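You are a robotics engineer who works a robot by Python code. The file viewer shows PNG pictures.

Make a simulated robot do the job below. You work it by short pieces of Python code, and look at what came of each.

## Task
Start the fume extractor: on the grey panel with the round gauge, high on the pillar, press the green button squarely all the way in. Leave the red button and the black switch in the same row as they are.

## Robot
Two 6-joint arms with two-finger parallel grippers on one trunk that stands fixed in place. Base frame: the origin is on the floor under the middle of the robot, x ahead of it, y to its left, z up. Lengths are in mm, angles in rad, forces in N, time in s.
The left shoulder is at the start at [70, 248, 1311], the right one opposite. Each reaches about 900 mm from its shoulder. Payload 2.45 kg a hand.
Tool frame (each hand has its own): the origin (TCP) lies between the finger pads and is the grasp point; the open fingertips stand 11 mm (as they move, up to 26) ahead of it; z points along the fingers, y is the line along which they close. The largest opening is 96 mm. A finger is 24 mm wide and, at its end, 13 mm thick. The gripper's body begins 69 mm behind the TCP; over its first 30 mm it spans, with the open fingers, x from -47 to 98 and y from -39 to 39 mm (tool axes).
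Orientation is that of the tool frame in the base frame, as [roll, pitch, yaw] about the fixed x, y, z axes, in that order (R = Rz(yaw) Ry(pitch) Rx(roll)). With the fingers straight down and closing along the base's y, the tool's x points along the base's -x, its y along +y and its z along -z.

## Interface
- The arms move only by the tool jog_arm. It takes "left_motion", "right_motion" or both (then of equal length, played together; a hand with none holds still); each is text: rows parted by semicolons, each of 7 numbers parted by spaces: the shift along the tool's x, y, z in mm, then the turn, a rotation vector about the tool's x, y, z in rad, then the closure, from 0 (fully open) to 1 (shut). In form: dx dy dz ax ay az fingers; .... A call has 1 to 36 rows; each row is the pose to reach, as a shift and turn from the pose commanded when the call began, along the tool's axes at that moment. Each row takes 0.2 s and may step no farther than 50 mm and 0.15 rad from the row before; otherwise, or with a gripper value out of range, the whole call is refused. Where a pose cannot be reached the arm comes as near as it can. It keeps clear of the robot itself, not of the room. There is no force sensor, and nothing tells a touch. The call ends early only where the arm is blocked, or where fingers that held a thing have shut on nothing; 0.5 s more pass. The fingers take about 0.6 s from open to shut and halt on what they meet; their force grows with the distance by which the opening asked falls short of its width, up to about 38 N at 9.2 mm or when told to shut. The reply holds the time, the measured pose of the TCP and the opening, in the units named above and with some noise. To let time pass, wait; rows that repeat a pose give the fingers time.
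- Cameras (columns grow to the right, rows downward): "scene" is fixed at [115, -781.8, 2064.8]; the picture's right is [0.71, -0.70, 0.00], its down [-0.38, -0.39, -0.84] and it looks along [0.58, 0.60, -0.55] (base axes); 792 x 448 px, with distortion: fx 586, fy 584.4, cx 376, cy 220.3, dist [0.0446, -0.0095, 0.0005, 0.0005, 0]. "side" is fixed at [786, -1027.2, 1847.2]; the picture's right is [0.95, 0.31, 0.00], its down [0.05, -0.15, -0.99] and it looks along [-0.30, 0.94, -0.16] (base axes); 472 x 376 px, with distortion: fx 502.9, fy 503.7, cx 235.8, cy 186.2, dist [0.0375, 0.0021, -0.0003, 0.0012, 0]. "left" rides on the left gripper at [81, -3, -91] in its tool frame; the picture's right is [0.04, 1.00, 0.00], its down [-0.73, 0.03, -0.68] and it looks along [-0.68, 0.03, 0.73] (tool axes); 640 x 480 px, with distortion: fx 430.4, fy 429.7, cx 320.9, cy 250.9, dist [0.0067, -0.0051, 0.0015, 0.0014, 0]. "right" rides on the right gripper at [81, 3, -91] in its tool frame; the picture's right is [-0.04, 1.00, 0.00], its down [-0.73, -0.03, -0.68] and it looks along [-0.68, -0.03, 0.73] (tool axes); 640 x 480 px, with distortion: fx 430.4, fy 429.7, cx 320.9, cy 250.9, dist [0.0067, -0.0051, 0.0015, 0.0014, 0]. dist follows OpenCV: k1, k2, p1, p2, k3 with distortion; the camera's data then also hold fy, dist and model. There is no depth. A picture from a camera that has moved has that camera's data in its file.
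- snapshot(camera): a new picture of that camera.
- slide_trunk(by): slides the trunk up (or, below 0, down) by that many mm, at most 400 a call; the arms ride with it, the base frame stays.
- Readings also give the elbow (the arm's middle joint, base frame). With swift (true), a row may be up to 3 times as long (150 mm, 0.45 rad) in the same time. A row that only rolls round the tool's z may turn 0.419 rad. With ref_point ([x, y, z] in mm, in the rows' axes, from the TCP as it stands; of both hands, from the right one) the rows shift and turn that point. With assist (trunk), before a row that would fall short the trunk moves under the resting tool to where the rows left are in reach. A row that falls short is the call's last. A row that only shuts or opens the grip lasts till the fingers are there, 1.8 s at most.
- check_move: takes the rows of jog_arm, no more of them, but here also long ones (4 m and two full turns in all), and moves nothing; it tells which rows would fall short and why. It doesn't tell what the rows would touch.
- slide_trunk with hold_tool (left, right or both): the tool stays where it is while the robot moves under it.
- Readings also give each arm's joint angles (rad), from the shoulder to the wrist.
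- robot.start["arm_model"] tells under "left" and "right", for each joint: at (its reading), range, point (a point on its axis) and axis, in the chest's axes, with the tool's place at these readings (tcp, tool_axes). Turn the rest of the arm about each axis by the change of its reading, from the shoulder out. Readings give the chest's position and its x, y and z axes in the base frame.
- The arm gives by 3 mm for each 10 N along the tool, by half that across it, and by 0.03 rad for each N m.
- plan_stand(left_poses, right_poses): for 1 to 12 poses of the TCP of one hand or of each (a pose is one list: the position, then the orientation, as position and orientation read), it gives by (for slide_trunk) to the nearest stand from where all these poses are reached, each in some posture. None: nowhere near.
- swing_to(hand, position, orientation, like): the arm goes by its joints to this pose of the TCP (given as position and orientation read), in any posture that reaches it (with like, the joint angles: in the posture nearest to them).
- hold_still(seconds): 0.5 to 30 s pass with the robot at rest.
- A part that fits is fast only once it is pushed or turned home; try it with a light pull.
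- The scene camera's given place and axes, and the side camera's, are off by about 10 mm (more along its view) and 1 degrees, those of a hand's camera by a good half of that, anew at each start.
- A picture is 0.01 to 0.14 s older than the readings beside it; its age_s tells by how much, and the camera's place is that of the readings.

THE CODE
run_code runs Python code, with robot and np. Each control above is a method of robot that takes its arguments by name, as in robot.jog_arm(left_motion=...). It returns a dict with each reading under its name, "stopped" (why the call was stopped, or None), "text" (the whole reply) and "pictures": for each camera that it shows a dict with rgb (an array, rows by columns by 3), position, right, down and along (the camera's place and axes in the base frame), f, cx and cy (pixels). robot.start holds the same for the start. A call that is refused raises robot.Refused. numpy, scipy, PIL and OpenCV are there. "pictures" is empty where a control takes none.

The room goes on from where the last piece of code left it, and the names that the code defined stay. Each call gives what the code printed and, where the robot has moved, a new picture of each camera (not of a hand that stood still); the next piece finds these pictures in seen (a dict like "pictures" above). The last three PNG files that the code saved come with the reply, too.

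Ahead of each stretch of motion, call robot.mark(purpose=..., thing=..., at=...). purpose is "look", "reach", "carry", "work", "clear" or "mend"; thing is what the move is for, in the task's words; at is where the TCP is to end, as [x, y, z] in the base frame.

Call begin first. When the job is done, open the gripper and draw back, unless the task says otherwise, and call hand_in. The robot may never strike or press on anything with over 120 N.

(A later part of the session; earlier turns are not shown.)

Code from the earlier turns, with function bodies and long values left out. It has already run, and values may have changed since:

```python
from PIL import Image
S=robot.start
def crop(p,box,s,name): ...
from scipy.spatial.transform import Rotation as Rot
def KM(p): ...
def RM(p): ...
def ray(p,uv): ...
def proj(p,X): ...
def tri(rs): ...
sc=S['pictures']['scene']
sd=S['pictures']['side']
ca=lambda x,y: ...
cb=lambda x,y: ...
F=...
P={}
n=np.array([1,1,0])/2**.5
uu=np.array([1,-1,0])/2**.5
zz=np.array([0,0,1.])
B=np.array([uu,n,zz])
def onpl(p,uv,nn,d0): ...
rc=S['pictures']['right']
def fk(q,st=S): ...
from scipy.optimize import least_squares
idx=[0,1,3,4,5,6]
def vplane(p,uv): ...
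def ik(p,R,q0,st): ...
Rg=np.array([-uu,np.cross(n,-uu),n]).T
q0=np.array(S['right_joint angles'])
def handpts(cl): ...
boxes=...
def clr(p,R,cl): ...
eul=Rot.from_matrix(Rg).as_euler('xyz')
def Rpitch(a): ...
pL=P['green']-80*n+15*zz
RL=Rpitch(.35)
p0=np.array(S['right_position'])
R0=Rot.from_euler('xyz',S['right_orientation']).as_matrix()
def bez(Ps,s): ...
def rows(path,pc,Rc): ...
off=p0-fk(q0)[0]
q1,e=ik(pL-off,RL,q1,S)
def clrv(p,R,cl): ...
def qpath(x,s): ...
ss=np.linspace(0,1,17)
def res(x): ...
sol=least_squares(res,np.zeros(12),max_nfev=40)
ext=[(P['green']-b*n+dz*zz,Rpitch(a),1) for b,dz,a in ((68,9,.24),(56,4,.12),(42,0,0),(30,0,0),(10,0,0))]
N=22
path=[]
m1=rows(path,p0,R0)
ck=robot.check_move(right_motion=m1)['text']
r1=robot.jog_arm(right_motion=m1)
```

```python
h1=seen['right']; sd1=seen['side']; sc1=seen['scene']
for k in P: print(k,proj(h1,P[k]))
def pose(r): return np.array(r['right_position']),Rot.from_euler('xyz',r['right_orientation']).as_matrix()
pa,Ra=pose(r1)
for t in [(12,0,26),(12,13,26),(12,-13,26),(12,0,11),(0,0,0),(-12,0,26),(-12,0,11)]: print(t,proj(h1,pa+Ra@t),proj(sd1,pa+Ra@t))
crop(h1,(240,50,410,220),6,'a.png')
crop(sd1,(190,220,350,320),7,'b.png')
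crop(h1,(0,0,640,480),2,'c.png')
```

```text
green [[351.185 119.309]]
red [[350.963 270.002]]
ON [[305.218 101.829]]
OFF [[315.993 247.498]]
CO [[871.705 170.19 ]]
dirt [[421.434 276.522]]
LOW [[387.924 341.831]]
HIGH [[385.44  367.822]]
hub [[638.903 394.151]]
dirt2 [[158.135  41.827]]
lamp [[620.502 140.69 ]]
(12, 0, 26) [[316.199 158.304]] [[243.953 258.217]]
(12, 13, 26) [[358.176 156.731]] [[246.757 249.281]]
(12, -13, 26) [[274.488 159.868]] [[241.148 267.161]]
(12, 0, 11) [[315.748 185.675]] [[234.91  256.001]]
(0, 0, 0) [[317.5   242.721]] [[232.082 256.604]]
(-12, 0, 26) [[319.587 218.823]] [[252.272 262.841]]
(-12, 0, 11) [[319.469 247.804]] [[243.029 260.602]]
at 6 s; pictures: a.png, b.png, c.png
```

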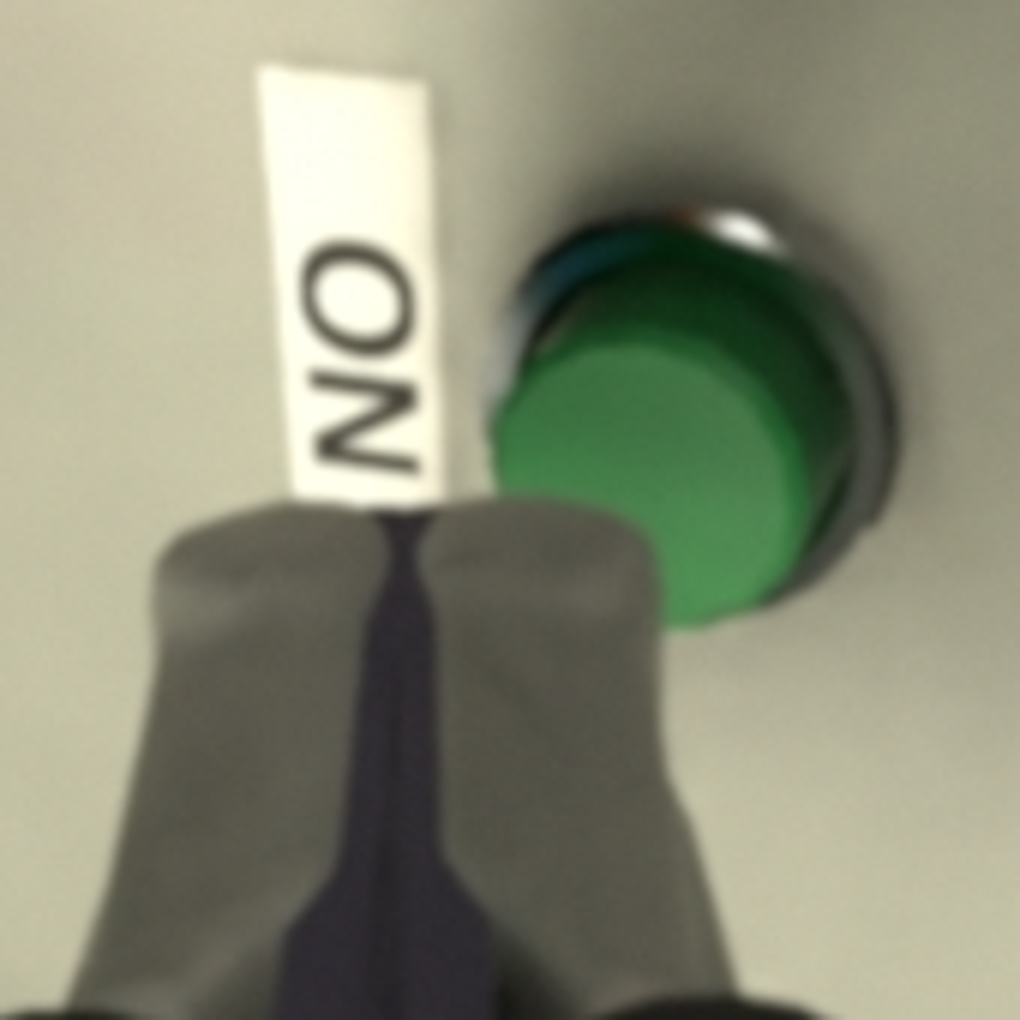

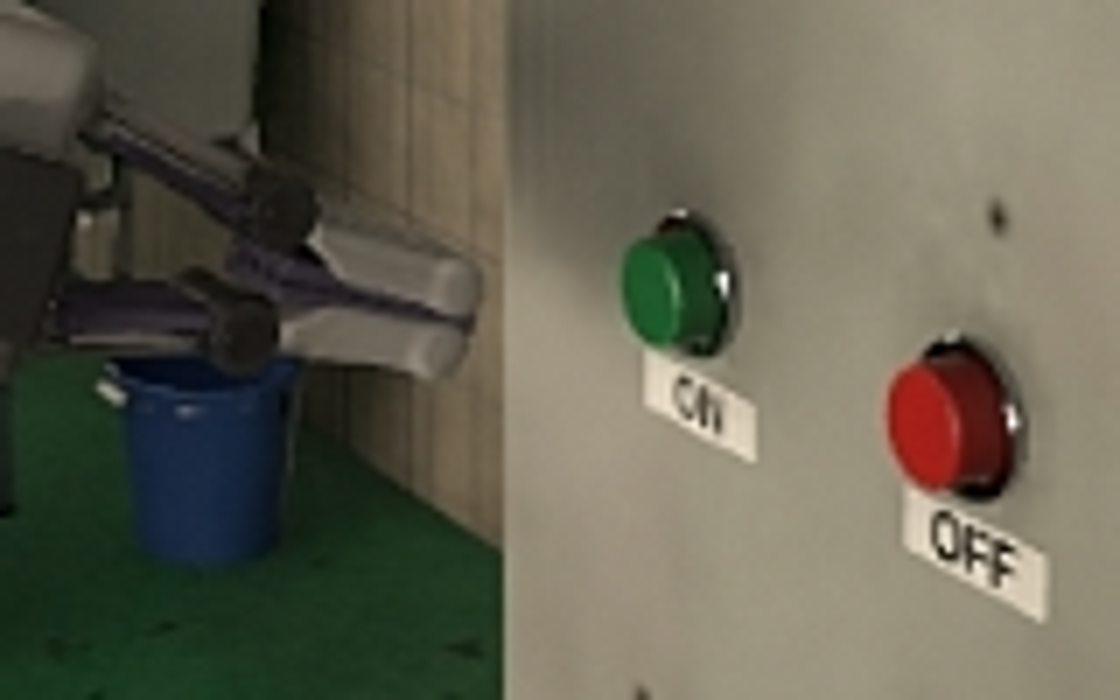

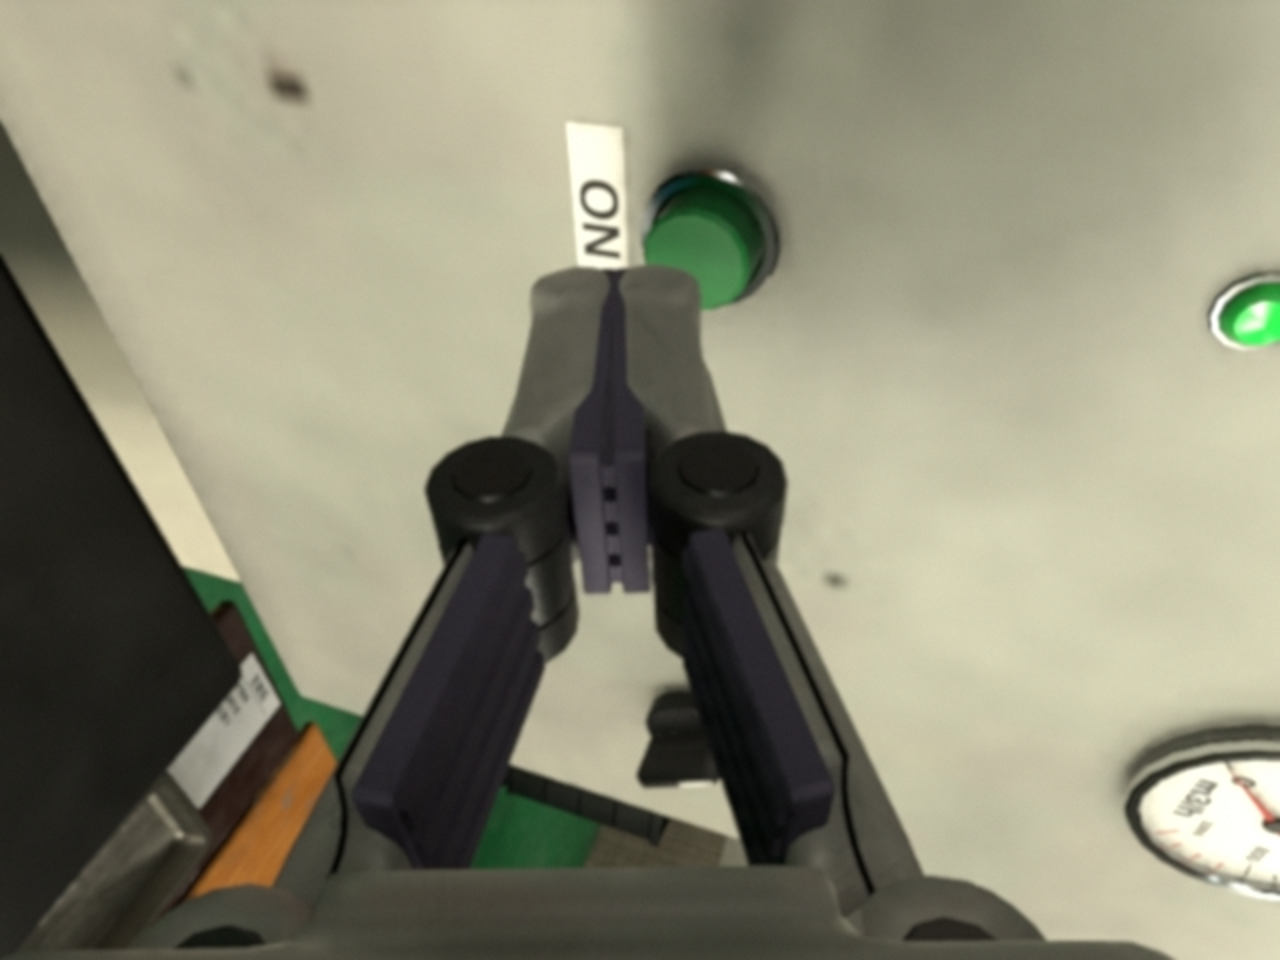

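```python
def cropg(p,box,s,name,g=.7):
    a=(255*(p['rgb']/255.)**g).astype(np.uint8)
    im=Image.fromarray(a).crop(box); im=im.resize((im.width*s,im.height*s),Image.BICUBIC); im.save(name)
cropg(rc,(0,140,200,360),5,'a.png')
cropg(rc,(440,140,640,360),5,'b.png')
cropg(h1,(200,110,400,330),5,'c.png')
```

```text
at 6 s; pictures: a.png, b.png, c.png
```

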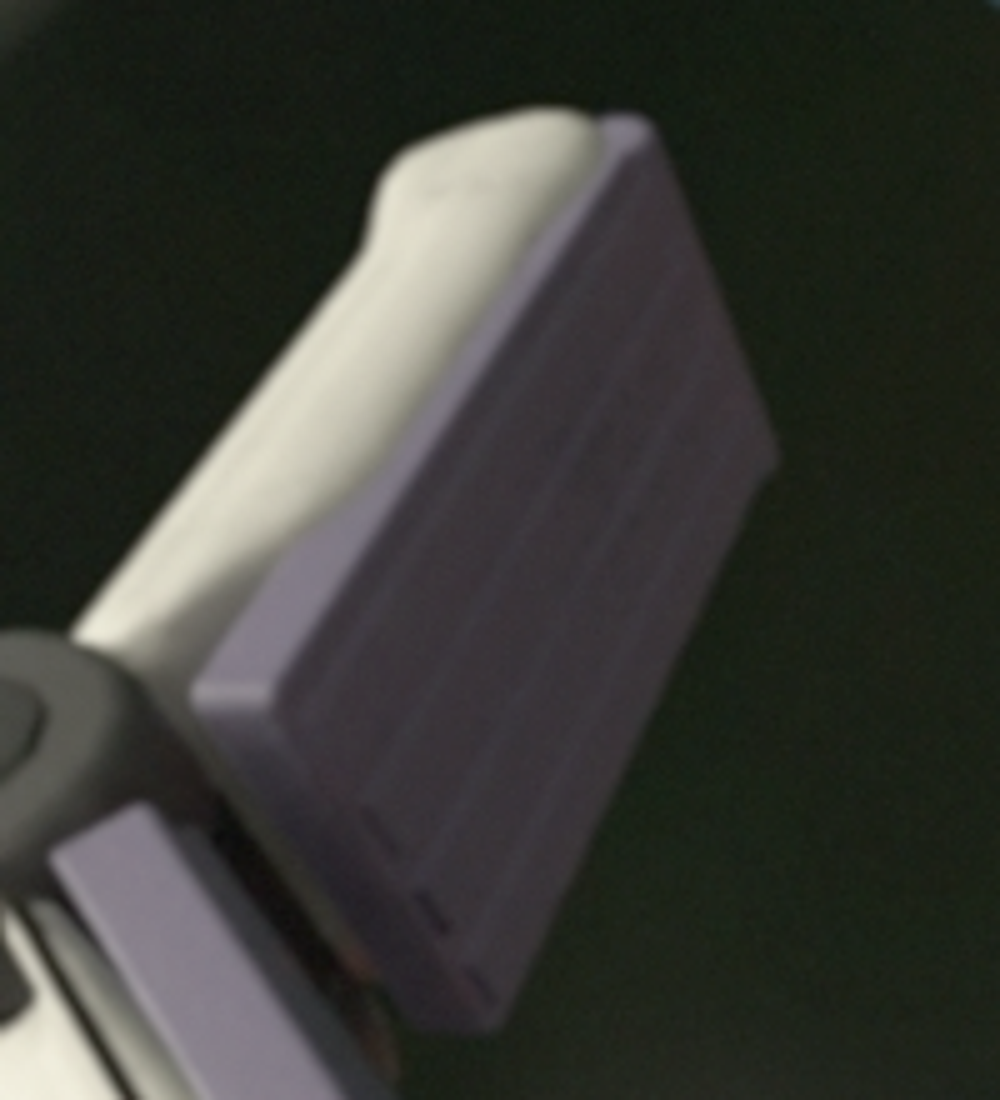

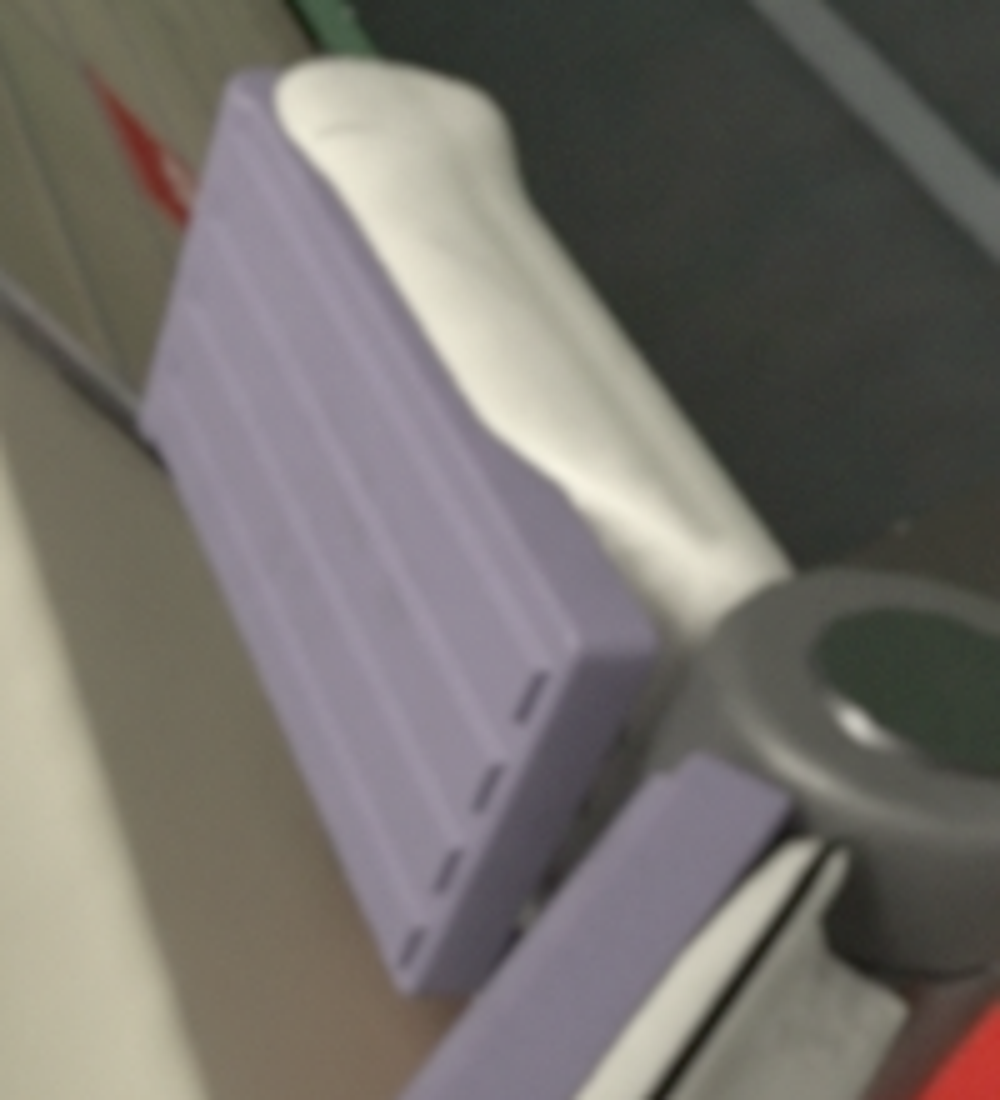

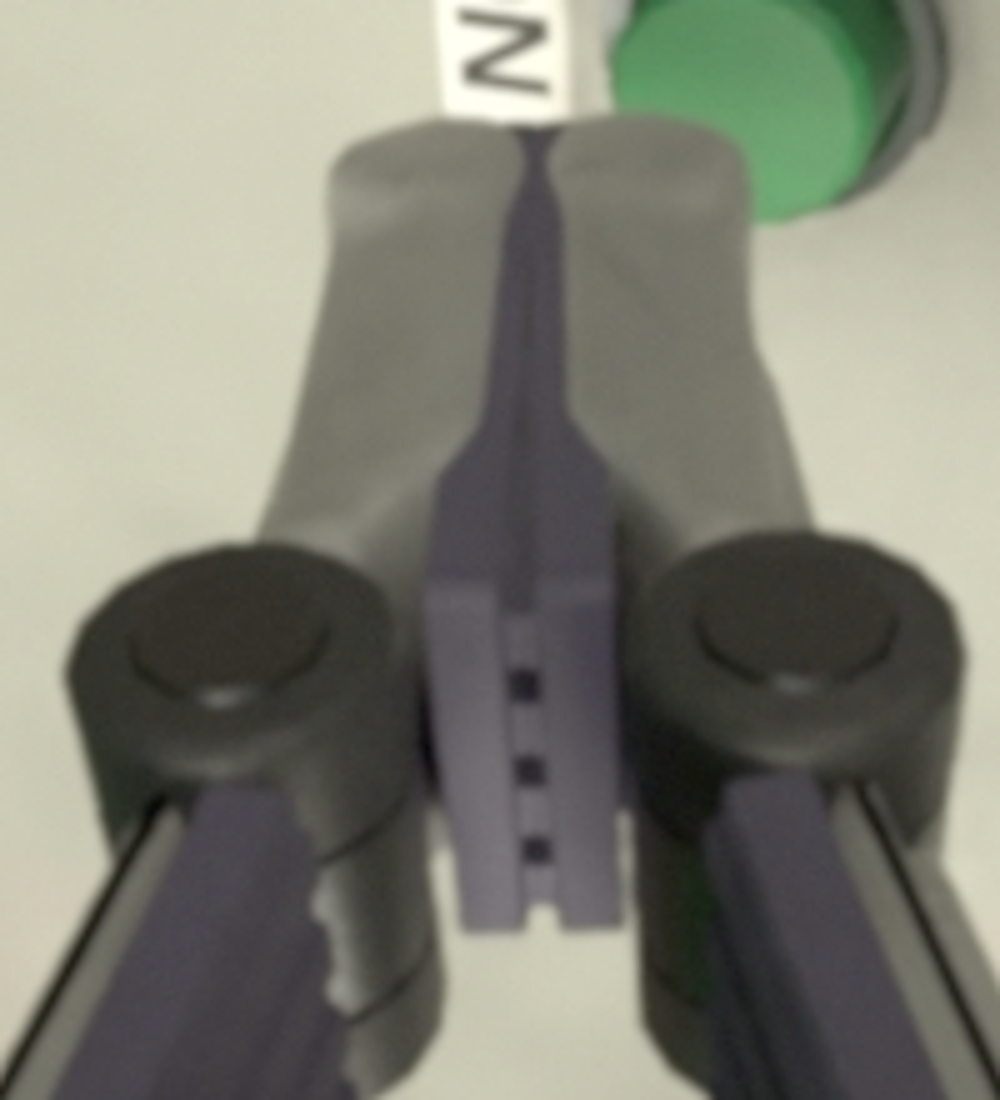

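```python
def cc(x0,y0,s): return lambda x,y:(x0+(x+.5)/s-.5,y0+(y+.5)/s-.5)
A_=cc(0,140,5);B_=cc(440,140,5);C_=cc(200,110,5);D_=cc(190,220,7);E_=cc(240,50,6);G_=cc(0,0,2)
Rh=Ra.T@RM(h1); ph=Ra.T@(h1['position']-pa); print(ph,Rh.T, R0.T@(rc['position']-p0))
names=list(P)
def mk(p,pos,R): q=dict(p); q.update(position=pos,right=R[:,0],down=R[:,1],along=R[:,2]); return q
def unpack(x):
    d={}
    d['sc']=mk(sc,sc['position']+x[0:3],Rot.from_rotvec(x[3:6]).as_matrix()@RM(sc))
    d['sd']=mk(sd,sd['position']+x[6:9],Rot.from_rotvec(x[9:12]).as_matrix()@RM(sd))
    d['h']=mk(h1,ph+x[12:15],Rot.from_rotvec(x[15:18]).as_matrix()@Rh)
    d['g']=x[18:29]; d['P']={k:x[29+3*i:32+3*i] for i,k in enumerate(names)}
    return d
g0=np.array([11.5,10.5,-27,48,48,14,14,14,-15,60,11.5]); gs=np.array([1,1,20,.7,1,3,5,5,20,30,1])
hobs=[(pa,Ra,{'green':E_(651,485),'ON':E_(362,355),'dirt':G_(835,579),'dirt2':G_(288,86),'hub':G_(1274,824)})]
sobs=[(pa,Ra,D_(470,322),D_(285,210),D_(243,335))]
def resb(x,verbose=False):
    d=unpack(x); r={}
    r['prior']=np.r_[x[0:3]/8,x[3:6]/.012,x[6:9]/8,x[9:12]/.012,x[12:15]/4.5,x[15:18]/.007,(d['g']-g0)/gs]
    w,zf,zr,yf,yr,dz,xp,yp,zp,y5,w2=d['g']; Q=d['P']
    r['fix']=np.concatenate([np.r_[proj(d['sc'],Q[k])[0]-F[k][0],proj(d['sd'],Q[k])[0]-F[k][1]]/.4 for k in names])
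    fo=[((w,-yf,zf),A_(655,125)),((-w,-yf,zf),A_(780,460)),((w2,-yr,zr),A_(275,700)),((-w2,-yr,zr),A_(500,1028)),
        ((w,yf,zf),B_(230,80)),((-w,yf,zf),B_(138,428)),((w2,yr,zr),B_(578,650)),((-w2,yr,zr),B_(402,990)),
        ((w,0,zf+dz),C_(537,130)),((w2,0,zr+dz),C_(518,585)),((-w2,0,zr+dz),C_(541,930)),((xp,-yp,zp),C_(230,632)),((xp,yp,zp),C_(795,618))]
    r['fing']=(proj(d['h'],np.array([a for a,b in fo]))-np.array([b for a,b in fo])).ravel()/1.5
    r['hand']=np.concatenate([(proj(d['h'],R.T@(Q[k]-p))[0]-uv)/1.2 for p,R,o in hobs for k,uv in o.items()])
    r['sidef']=np.concatenate([(proj(d['sd'],np.array([(-w,0,zf+dz),(-xp,yp,zp),(-xp,-yp,zp)])@R.T+p)-np.array([a,b,c])).ravel()/1.0 for p,R,a,b,c in sobs])
    W=p0+R0@[0,-y5,-206.6]
    r['wrist']=np.r_[proj(d['sc'],W)[0]-cc(180,240,5)(570,372),proj(d['sd'],W)[0]-cc(100,150,5)(422,762)]/1.5
    r['geo']=np.r_[Q['green'][2]-Q['red'][2],Q['ON'][2]-Q['OFF'][2],(Q['ON']-Q['CO'])[:2]]/.5
    if verbose:
        for k,v in r.items(): print(k,v.round(1))
    return np.concatenate(list(r.values()))
x0=np.r_[np.zeros(18),g0,np.concatenate([P[k] for k in names])]
def solve():
    s=least_squares(resb,x0,x_scale='jac'); resb(s.x,True); d=unpack(s.x); cov=np.linalg.inv(s.jac.T@s.jac)
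    print('cams',s.x[:18]); print('g',d['g']); print('green',d['P']['green'],B@d['P']['green'],np.sqrt(np.diag(B@cov[29:32,29:32]@B.T)))
    for k in names: print(k,B@d['P'][k])
    return d
D=solve()
```

```text
[ 81.394   4.415 -91.563] [[-0.042  0.999  0.   ]
 [-0.734 -0.031 -0.679]
 [-0.678 -0.029  0.734]] [ 80.564   3.012 -88.46 ]
prior [ 0.1 -0.2 -0.4 -0.   0.3 -0.8  0.1  0.1  0.1  0.2  0.8  0.8 -1.9  0.3
  0.2  0.1 -0.8 -1.6  0.4 -0.1 -0.2 -0.3  1.5  0.1 -0.1 -0.4 -0.3 -0.5
  0. ]
fix [ 0.6  0.4  0.1 -0.7  0.   0.3  0.1 -0.4 -0.  -0.4 -0.1  0.   0.  -0.2
 -0.1  0.1 -0.3 -0.1  0.1  0.1 -0.1 -0.4 -0.1  0.5 -0.   0.1  0.  -0.1
 -0.   0.2  0.1 -0.2  0.1  0.   0.   0.2 -0.3  0.1 -0.   0.1 -0.   0.3
  0.1 -0.3]
fing [-0.1  0.5  0.3  0.1  0.3 -0.3 -0.5  0.3  0.1  0.1  0.3 -0.4 -0.8 -0.5
  0.3  0.6  0.4 -0.6 -0.   0.4  0.4 -0.2  0.  -0.   0.1  0.1]
hand [-0.4 -0.4 -0.4  0.3  0.2  0.1  0.1  0.2  0.2 -0. ]
sidef [-0.4  0.  -0.2  0.5  0.3  0.3]
wrist [-0.  -0.5 -0.6  0.4]
geo [ 0.1  0.1 -0.   0.3]
cams [ 0.822 -1.966 -3.589 -0.     0.004 -0.009  0.99   1.157  0.451  0.002
  0.009  0.009 -8.365  1.476  0.747  0.001 -0.006 -0.012]
g [ 11.895  10.375 -31.56   47.807  49.489  14.389  13.317  12.025 -21.752
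  46.341  11.523]
green [ 632.328 -364.343 1639.139] [ 704.753  189.495 1639.139] [0.737 1.385 0.613]
green [ 704.753  189.495 1639.139]
red [ 793.915  189.933 1639.065]
ON [ 704.82   201.301 1613.812]
OFF [ 794.569  201.903 1613.786]
CO [ 704.926  201.216 1810.222]
dirt [ 799.127  201.95  1676.351]
LOW [ 868.315  202.118 1661.629]
HIGH [ 900.346  202.014 1661.801]
hub [ 844.435  195.421 1798.327]
dirt2 [ 683.798  201.162 1541.319]
lamp [ 704.766  199.477 1738.499]
at 6 s; pictures: none, as the robot has not moved
```

```python
G=D['P']['green']; qa=np.array(r1['right_joint angles']); off1=pa-fk(qa,r1)[0]; print(off1)
for dz in (0,-50,-60,-70,-80,-90):
    S2=dict(r1); S2['chest position']=np.array(r1['chest position'])+[0,0,dz]
    print(dz,'hold',*ik(pa-off1,Ra,qa,S2))
    for back in (45,37,25,15): print('    ',back,*ik(G-back*n-off1,Rg,qa,S2))
print(robot.plan_stand(right_poses=[list(pa)+list(r1['right_orientation'])]+[list(G-k*n)+list(eul) for k in (38,25,12)]))
```

```text
[ 5.501 -0.856 -3.502]
0 hold [ 2.966  0.558  0.     1.069  0.501 -1.192  0.437] 2.771557806601058e-12
     45 [ 2.967  0.643  0.     1.288  0.898 -0.97   0.066] 4.463171440175631
     37 [ 2.967  0.631  0.     1.305  0.919 -0.946  0.052] 1.2780412490978998
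     25 [ 2.95   0.607  0.     1.305  0.954 -0.936  0.035] 1.3882134146703732e-13
     15 [ 2.93   0.587  0.     1.297  0.984 -0.936  0.023] 4.906234263926343e-13
-50 hold [ 2.875  0.495  0.     0.798  0.549 -1.359  0.538] 1.4073111783198796e-13
     45 [ 2.954  0.581  0.     1.144  0.887 -1.027  0.2  ] 1.0168565352159081e-11
     37 [ 2.939  0.566  0.     1.138  0.906 -1.024  0.193] 7.621756453281451e-12
     25 [ 2.918  0.545  0.     1.129  0.936 -1.02   0.184] 1.5549809621026188e-13
     15 [ 2.9    0.527  0.     1.12   0.959 -1.016  0.178] 1.3785151938601877e-13
-60 hold [ 2.848  0.483  0.     0.726  0.562 -1.399  0.564] 2.40425199862581e-13
     45 [ 2.943  0.568  0.     1.103  0.886 -1.047  0.229] 7.400744710981639e-13
     37 [ 2.929  0.554  0.     1.097  0.905 -1.043  0.223] 2.5995824608155025e-13
     25 [ 2.908  0.533  0.     1.088  0.932 -1.038  0.215] 3.77654212368942e-13
     15 [ 2.89   0.515  0.     1.078  0.955 -1.034  0.21 ] 3.094921827191098e-13
-70 hold [ 2.814  0.472  0.     0.642  0.577 -1.445  0.593] 1.3263901507334913e-13
     45 [ 2.932  0.555  0.     1.06   0.886 -1.067  0.259] 1.6310802090808325e-11
     37 [ 2.918  0.541  0.     1.054  0.903 -1.063  0.254] 3.146205013234962e-13
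     25 [ 2.897  0.521  0.     1.044  0.93  -1.058  0.247] 2.694350958513542e-13
     15 [ 2.879  0.504  0.     1.035  0.951 -1.053  0.243] 2.865728651998566e-13
-80 hold [ 2.771  0.46   0.     0.538  0.596 -1.5    0.628] 2.572729599701404e-13
     45 [ 2.918  0.542  0.     1.015  0.885 -1.089  0.29 ] 3.3797359294488546e-13
     37 [ 2.905  0.529  0.     1.009  0.902 -1.084  0.285] 3.126643656818606e-13
     25 [ 2.884  0.509  0.     0.998  0.927 -1.078  0.28 ] 3.322310591554502e-13
     15 [ 2.866  0.493  0.     0.988  0.947 -1.074  0.276] 2.435972764888568e-13
-90 hold [ 2.704  0.447  0.     0.386  0.626 -1.576  0.679] 1.3262875944190576e-13
     45 [ 2.904  0.53   0.     0.966  0.886 -1.111  0.321] 1.132866881912596e-11
     37 [ 2.89   0.517  0.     0.959  0.901 -1.107  0.318] 1.839625545728646e-13
     25 [ 2.869  0.498  0.     0.948  0.925 -1.1    0.313] 3.473408427509512e-13
     15 [ 2.852  0.482  0.     0.938  0.944 -1.095  0.311] 2.8958808994088855e-13
{'stopped': None, 'text': 'by: 0.0', 'by': 0.0, 'pictures': {}}
at 6 s; pictures: scene, side
```

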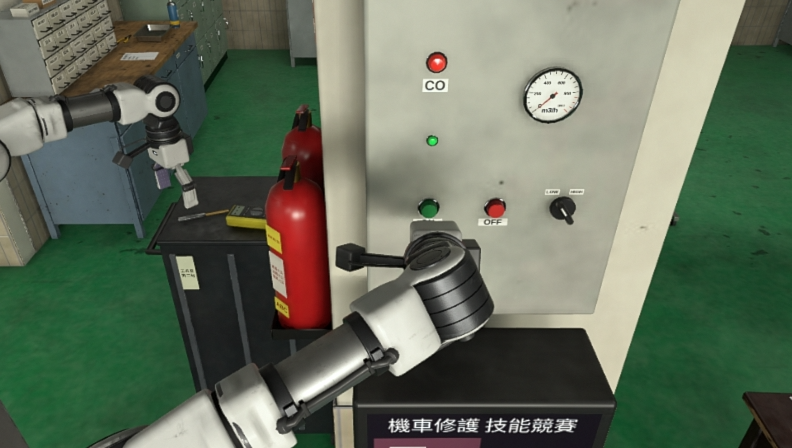

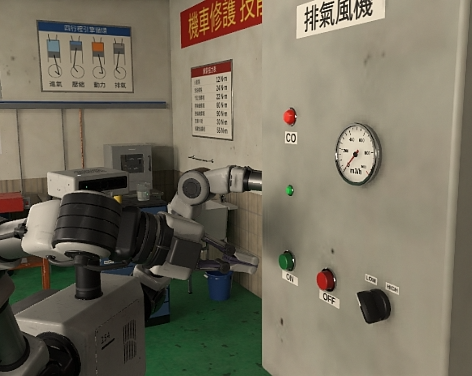

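```python
pc,Rc=path[-1][0],path[-1][1]
print(pc,pa)
pN=G-33*n
qN,e=ik(pN-off1,Rg,qa,r1); print(qN,e)
qs,_=ik(pc-off1,Rc,qa,r1)
path2=[]
for i in range(1,8):
    t=i/7; s=t*t*(3-2*t); p,R,_=fk(qs+(qN-qs)*s,r1); path2.append((p+off1,R,1)); print(B@(p+off1),B@(p+off1+25*R[:,2]),B@R[:,2])
print(robot.check_move(right_motion=rows(path2+[(G-b*n,Rg,1) for b in (28,22,14)],pc,Rc))['text'])
```

```text
[ 581.186 -406.737 1648.976] [ 579.3 -405.5 1648.5]
[ 2.965  0.624  0.     1.31   0.93  -0.937  0.045] 4.784647774222978e-13
[ 698.254  126.014 1648.769] [ 698.102  149.678 1640.707] [-0.006  0.947 -0.322]
[ 697.772  132.382 1648.21 ] [ 697.307  156.451 1641.466] [-0.019  0.963 -0.27 ]
[ 697.938  139.986 1647.209] [ 697.235  164.48  1642.249] [-0.028  0.98  -0.198]
[ 699.262  146.918 1645.47 ] [ 698.561  171.718 1642.384] [-0.028  0.992 -0.123]
[ 701.521  152.154 1642.942] [ 701.058  177.107 1641.463] [-0.019  0.998 -0.059]
[ 703.762  155.373 1640.344] [ 703.611  180.37  1639.949] [-0.006  1.    -0.016]
[ 704.753  156.495 1639.139] [ 704.753  181.495 1639.139] [ 0.  1. -0.]
every row is in reach
at 6 s; pictures: scene, side
```

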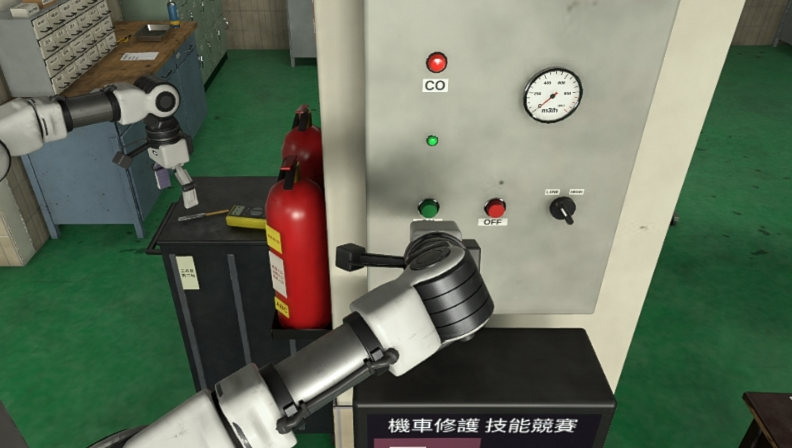

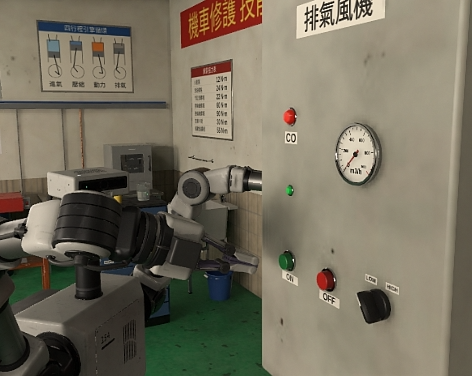

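```python
path2=[]
for i in range(1,8):
    t=i/7; s=t*t*(3-2*t); p,R,_=fk(qa+(qN-qa)*s,r1); path2.append((p+off1,R,1))
pc,Rc=pa,Ra
m2=rows(path2,pc,Rc); ck=robot.check_move(right_motion=m2)['text']; print(ck); assert 'every row' in ck
robot.mark(purpose='reach',thing='green button',at=[float(v) for v in pN])
r2=robot.jog_arm(right_motion=m2); print(r2['text'])
pc,Rc=path2[-1][:2]
pb,Rb=pose(r2); print(B@pb,B@Rb)
h2=robot.snapshot(camera='right')['pictures']['right']; sd2=robot.snapshot(camera='side')['pictures']['side']
crop(sd2,(230,225,340,305),10,'a.png'); crop(h2,(0,0,640,480),2,'b.png')
```

```text
every row is in reach
time_s: 7.4
left_position: [563.1, 246.9, 1444.4]
left_orientation: [3.138, -0.002, -3.141]
left_opening: 95.9
left_joint angles: [2.738, 0.002, 0.0, 1.237, 0.0, -1.499, 0.0]
left_elbow: [244.9, 250.6, 1644.5]
right_position: [609.3, -388.0, 1638.6]
right_orientation: [1.571, -0.005, 2.361]
right_opening: 0.2
right_joint angles: [2.965, 0.627, 0.0, 1.311, 0.932, -0.941, 0.044]
right_elbow: [154.0, -468.9, 1604.5]
right joints allow a turn about the tool's z of: [2.967, -2.967]
trunk travel left (down, up): [-795.0, 45.0]
chest position: [4.0, -0.8, 1311.4]
chest axes: [[1.0, 0.0, -0.0032], [0.0, 1.0, 0.0012], [0.0032, -0.0012, 1.0]]
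[ 705.198  156.483 1638.6  ] [[-1.     0.005 -0.005]
 [-0.005  0.     1.   ]
 [ 0.005  1.    -0.   ]]
at 7 s; pictures: scene, right, side, a.png, b.png
```

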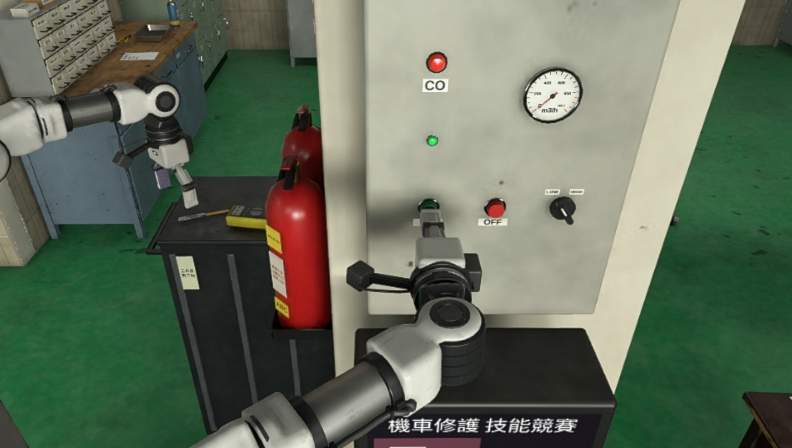

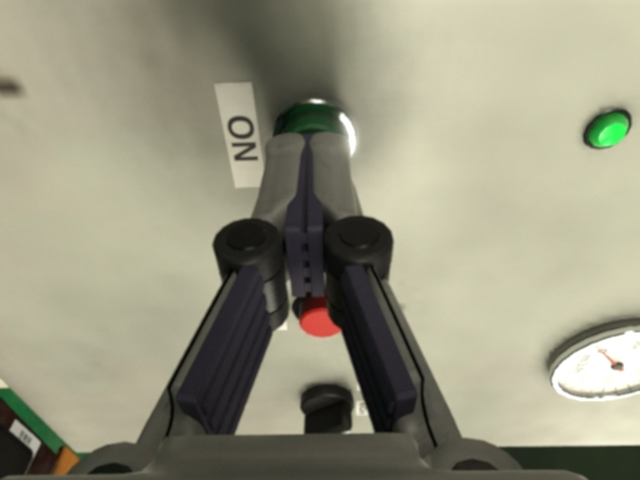

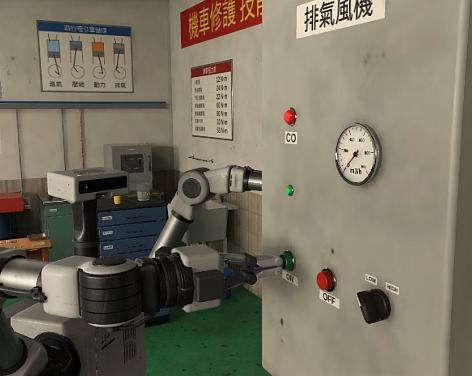

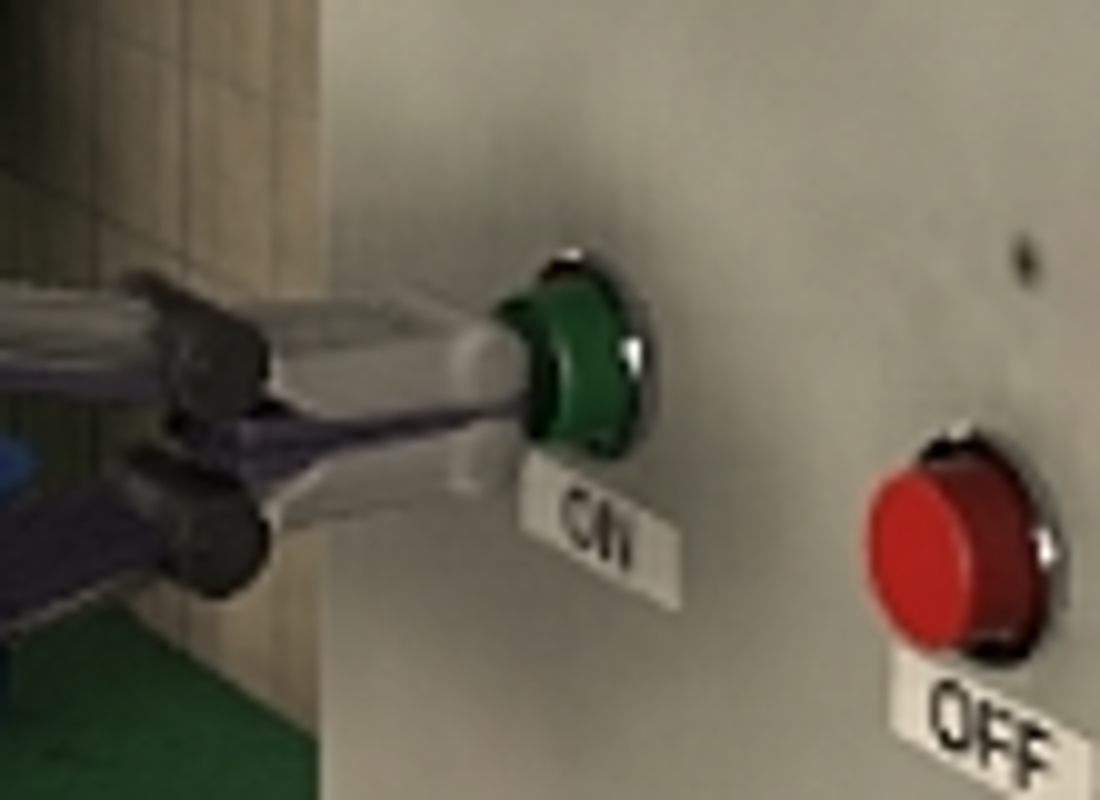

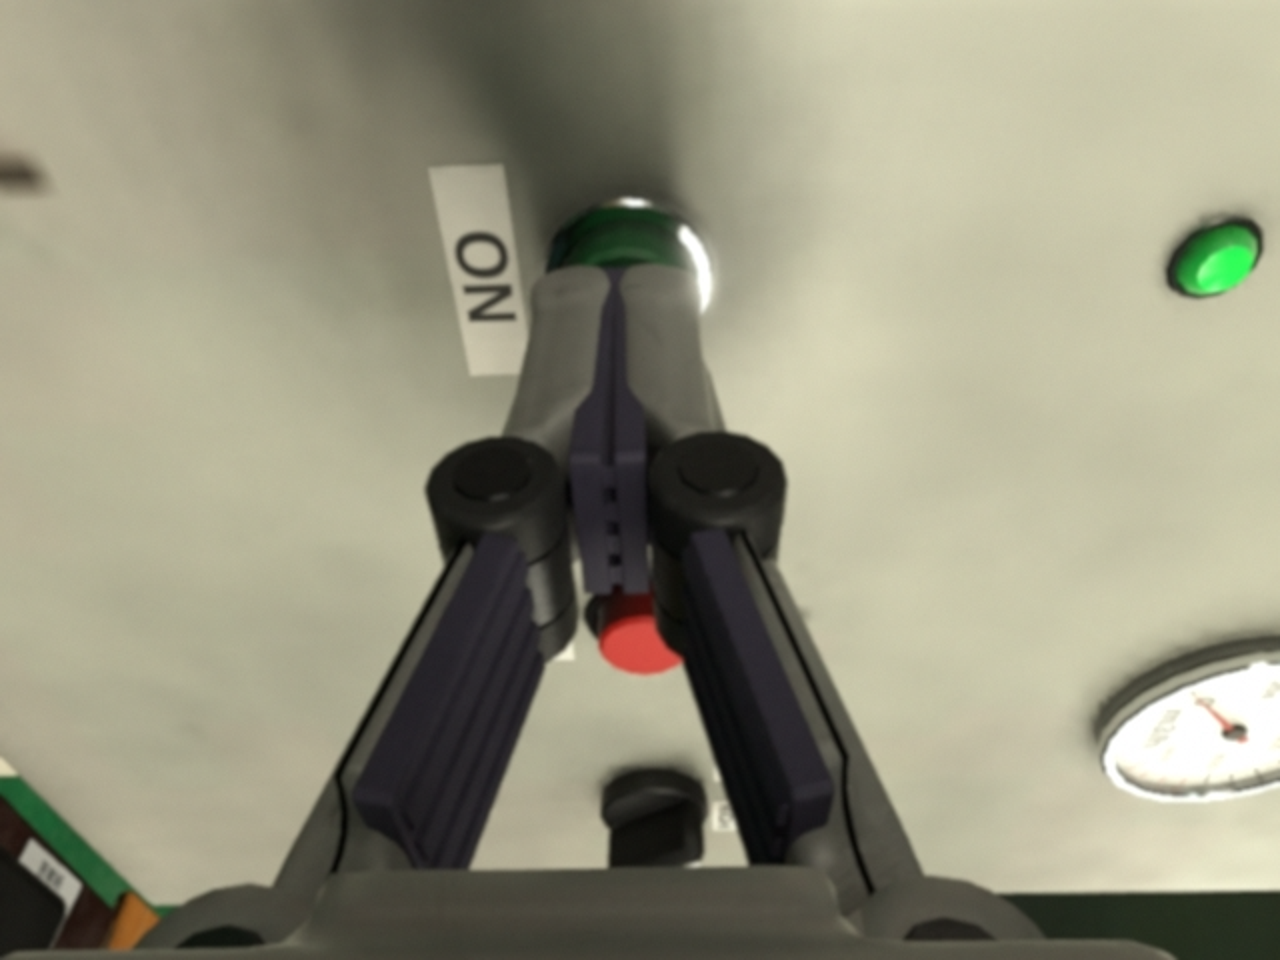

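```python
H_=cc(230,225,10)
hobs.append((pb,Rb,{'ON':G_(486,275),'red':G_(643,644),'hub':G_(1234,732),'dirt2':G_(12,174)}))
sobs.append((pb,Rb,H_(522,405),H_(222,365),H_(222,545)))
D=solve(); G=D['P']['green']; print('button in tool frame',Rb.T@(G-pb),'tip',D['g'][1]+D['g'][5])
```

```text
prior [-0.1 -0.3 -0.4  0.   0.2 -0.8  0.1  0.   0.1  0.2  0.7  0.8 -1.9  0.3
 -0.2 -0.1 -0.4 -1.8  0.4 -0.9 -0.3  0.   1.6  0.2 -0.2 -0.4 -0.4 -0.5
  0. ]
fix [ 0.7  0.6  0.1 -0.6 -0.1  0.4  0.2 -0.3 -0.3 -0.7 -0.3 -0.4  0.1 -0.3
 -0.2  0.  -0.4 -0.1  0.3  0.1  0.1 -0.4 -0.2  0.5 -0.   0.1  0.  -0.1
 -0.   0.2  0.1 -0.2  0.1 -0.  -0.   0.1 -0.3  0.2 -0.1  0.1 -0.   0.3
  0.1 -0.3]
fing [-0.1  0.3  0.1 -0.1  0.3 -0.3 -0.7  0.3 -0.1  0.   0.2 -0.5 -0.9 -0.5
  0.2  0.6  0.3 -0.7  0.1  0.5  0.4 -0.1  0.2  0.   0.3  0.2]
hand [-0.2 -0.6  0.3 -0.1  0.3 -0.1  0.9  0.2  0.1 -0.4 -1.1  0.9  0.2  0.
  0.1  0.3 -0.4  0. ]
sidef [-0.5  0.2 -0.5  0.5  0.   0.5  0.1  0.1  0.5  0.5  0.5  0.2]
wrist [ 0.1 -0.6 -0.4  0.4]
geo [0.2 0.2 0.1 0.4]
cams [-0.52  -2.495 -3.175  0.     0.003 -0.009  0.846  0.249  0.927  0.003
  0.008  0.01  -8.329  1.291 -0.797 -0.    -0.003 -0.013]
g [ 11.916   9.555 -32.746  48.015  49.614  14.46   13.086  12.116 -22.641
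  46.216  11.532]
green [ 631.929 -364.546 1639.553] [ 704.614  189.068 1639.553] [0.589 0.994 0.436]
green [ 704.614  189.068 1639.553]
red [ 793.766  189.698 1639.467]
ON [ 704.456  200.987 1614.438]
OFF [ 794.496  201.589 1614.331]
CO [ 704.56   200.818 1810.861]
dirt [ 799.047  201.533 1676.93 ]
LOW [ 868.275  201.833 1662.19 ]
HIGH [ 900.347  201.74  1662.378]
hub [ 844.268  194.936 1799.072]
dirt2 [ 683.62   200.847 1541.646]
lamp [ 704.477  199.027 1739.079]
button in tool frame [ 0.431  0.958 32.588] tip 24.014659697588584
at 7 s; pictures: none, as the robot has not moved
```

```python
pP=pc+19.5*n+0.8*zz-0.4*uu
path3=[(pc+d*n+min(1,d/7)*(0.8*zz-0.4*uu),Rg,1) for d in (3,7,10.5,13.5,16,18,19.5)]
robot.mark(purpose='work',thing='green button',at=[float(v) for v in pP])
r3=robot.jog_arm(right_motion=rows(path3,pc,Rc)); print(r3['text'],r3['stopped'])
pc,Rc=path3[-1][:2]
p3,R3=pose(r3); print(B@p3,B@pc)
h3=robot.snapshot(camera='right')['pictures']['right']; sd3=robot.snapshot(camera='side')['pictures']['side']
crop(sd3,(230,225,340,305),10,'a.png'); crop(h3,(0,0,640,480),2,'b.png')
```

```text
time_s: 9.0
left_position: [563.1, 244.8, 1446.1]
left_orientation: [3.138, -0.002, -3.141]
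left_opening: 95.9
left_joint angles: [2.733, 0.005, 0.0, 1.232, -0.003, -1.501, -0.002]
left_elbow: [247.4, 248.5, 1643.7]
right_position: [616.5, -381.5, 1640.1]
right_orientation: [1.573, -0.003, 2.361]
right_opening: 0.2
right_joint angles: [2.932, 0.588, 0.0, 1.292, 0.976, -0.942, 0.031]
right_elbow: [166.3, -455.5, 1610.7]
right joints allow a turn about the tool's z of: [2.967, -2.967]
trunk travel left (down, up): [-795.0, 45.0]
chest position: [2.2, -5.5, 1310.5]
chest axes: [[1.0, -0.0007, -0.0014], [0.0008, 1.0, 0.0036], [0.0014, -0.0036, 1.0]] None
[ 705.693  166.17  1640.1  ] [ 704.353  175.995 1639.939]
at 9 s; pictures: scene, right, side, a.png, b.png
```

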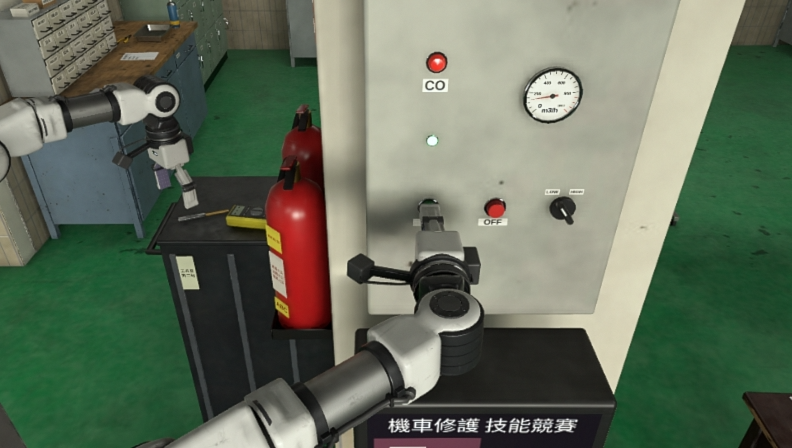

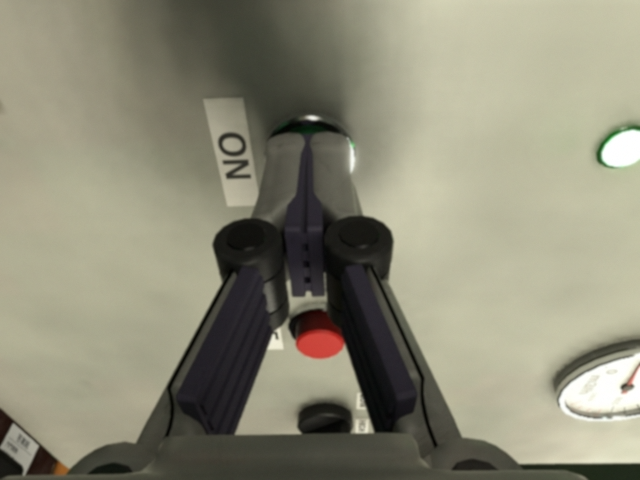

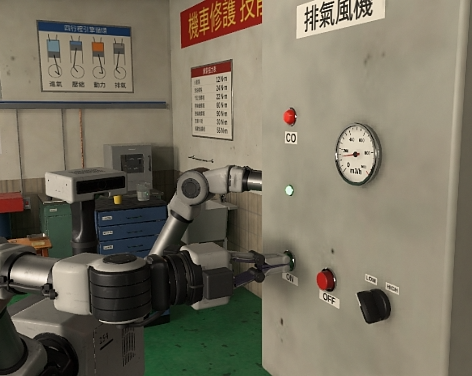

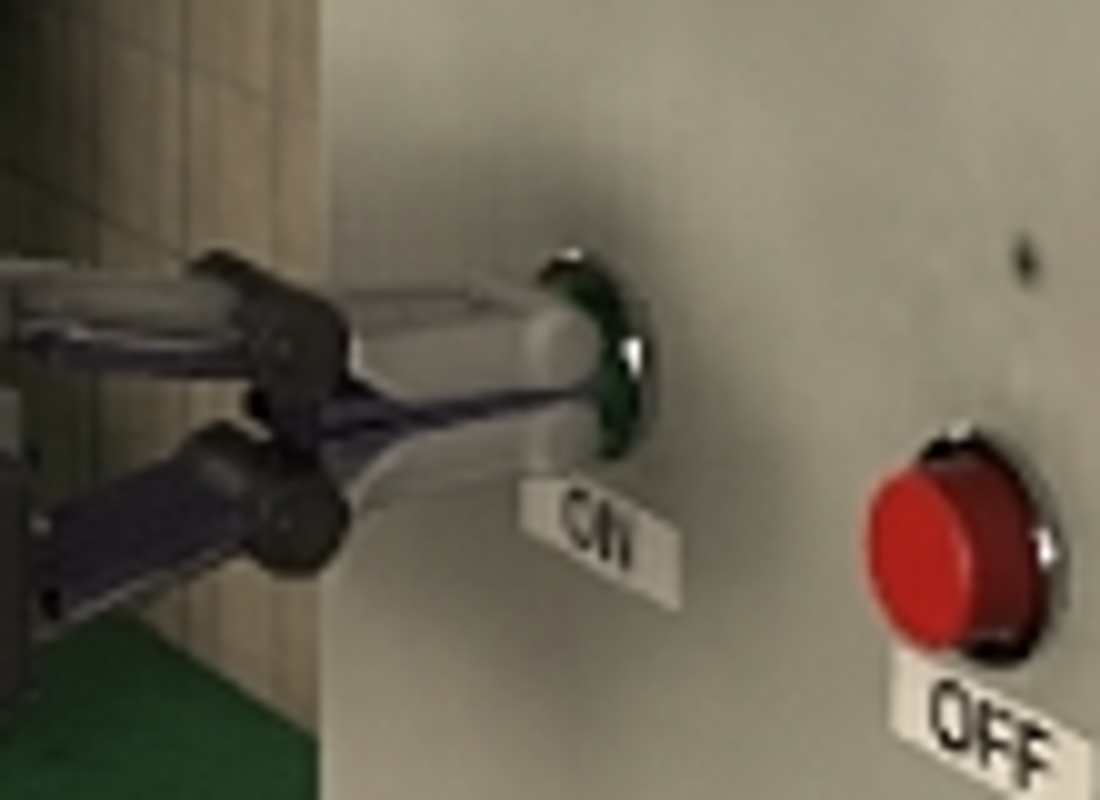

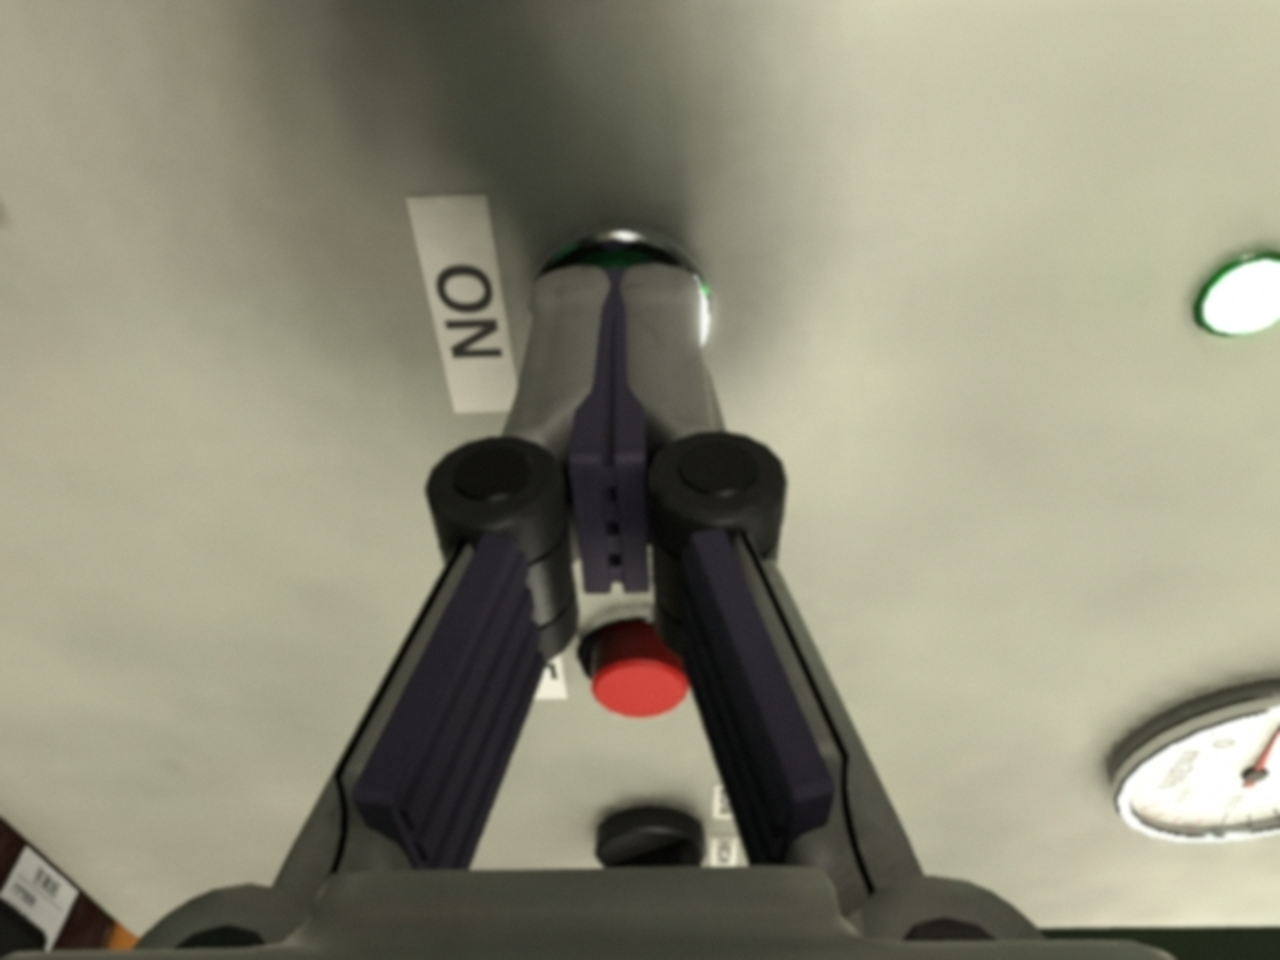

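```python
pE=B.T@np.array([700,75,1635.]); RE=Rpitch(.72)
qE,e=ik(pE-off1,RE,qa,r1); print(qE,e)
if qE[0]>2.955: qE[0]=2.955
path4=[(pc-d*n,Rg,1) for d in (5,12,19.5)]
dlt=path4[-1][0]-(fk(qN,r1)[0]+off1)
for s,cl in zip((.05,.14,.27,.42,.58,.73,.86,.95,1),(1,1,1,.8,.55,.3,.1,0,0)):
    p,R,_=fk(qN+(qE-qN)*s,r1); p=p+off1+dlt; path4.append((p,R,cl)); print(B@p,B@(p+25*R[:,2]),clr(p,R,cl))
m4=rows(path4,pc,Rc); ck=robot.check_move(right_motion=m4)['text']; print(ck)
if 'every row' in ck:
    robot.mark(purpose='clear',thing='green button',at=[float(v) for v in path4[-1][0]])
    r4=robot.jog_arm(right_motion=m4); print(r4['text'],r4['stopped'])
    crop(robot.snapshot(camera='scene')['pictures']['scene'],(400,30,620,250),5,'a.png')
    crop(robot.snapshot(camera='side')['pictures']['side'],(255,95,415,335),5,'b.png')
```

```text
[ 2.864  0.505  0.     0.757  0.23  -1.593  0.574] 1.3918337957327774e-13
[ 702.759  154.795 1641.564] [ 702.363  179.785 1640.95 ] {'box': 158, 'panel': 32, 'pillar': 139}
[ 700.207  151.243 1643.501] [ 699.196  176.155 1641.657] {'box': 162, 'panel': 34, 'pillar': 141}
[ 697.4    144.855 1644.395] [ 695.749  169.5   1640.539] {'box': 168, 'panel': 40, 'pillar': 147}
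[ 695.626  135.389 1643.371] [ 693.621  159.466 1636.947] {'box': 167, 'panel': 46, 'pillar': 153}
[ 695.424  122.557 1640.922] [ 693.49   145.679 1631.614] {'box': 159, 'panel': 52, 'pillar': 159}
[ 696.495  107.836 1638.368] [ 695.007  129.714 1626.361] {'box': 145, 'panel': 59, 'pillar': 166}
[ 697.981   92.995 1636.63 ] [ 697.123  113.519 1622.381] {'box': 135, 'panel': 66, 'pillar': 173}
[ 699.058   81.652 1635.944] [ 698.736  101.095 1620.232] {'box': 132, 'panel': 73, 'pillar': 180}
[ 699.6   75.  1635.8] [ 699.6     93.795 1619.315] {'box': 133, 'panel': 78, 'pillar': 185}
every row is in reach
time_s: 11.8
left_position: [562.5, 247.2, 1443.8]
left_orientation: [3.138, -0.002, -3.141]
left_opening: 95.9
left_joint angles: [2.738, 0.0, 0.0, 1.239, 0.0, -1.497, 0.0]
left_elbow: [244.0, 247.4, 1645.9]
right_position: [547.7, -443.8, 1635.5]
right_orientation: [2.288, -0.008, 2.36]
right_opening: 95.8
right_joint angles: [2.859, 0.508, 0.0, 0.745, 0.237, -1.604, 0.574]
right_elbow: [192.5, -430.1, 1618.1]
right joints allow a turn about the tool's z of: [2.443, -3.491]
trunk travel left (down, up): [-795.0, 45.0]
chest position: [4.0, -1.3, 1311.1]
chest axes: [[1.0, 0.0, -0.0034], [0.0, 1.0, 0.0011], [0.0034, -0.0011, 1.0]] None
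at 12 s; pictures: scene, right, side, a.png, b.png
```

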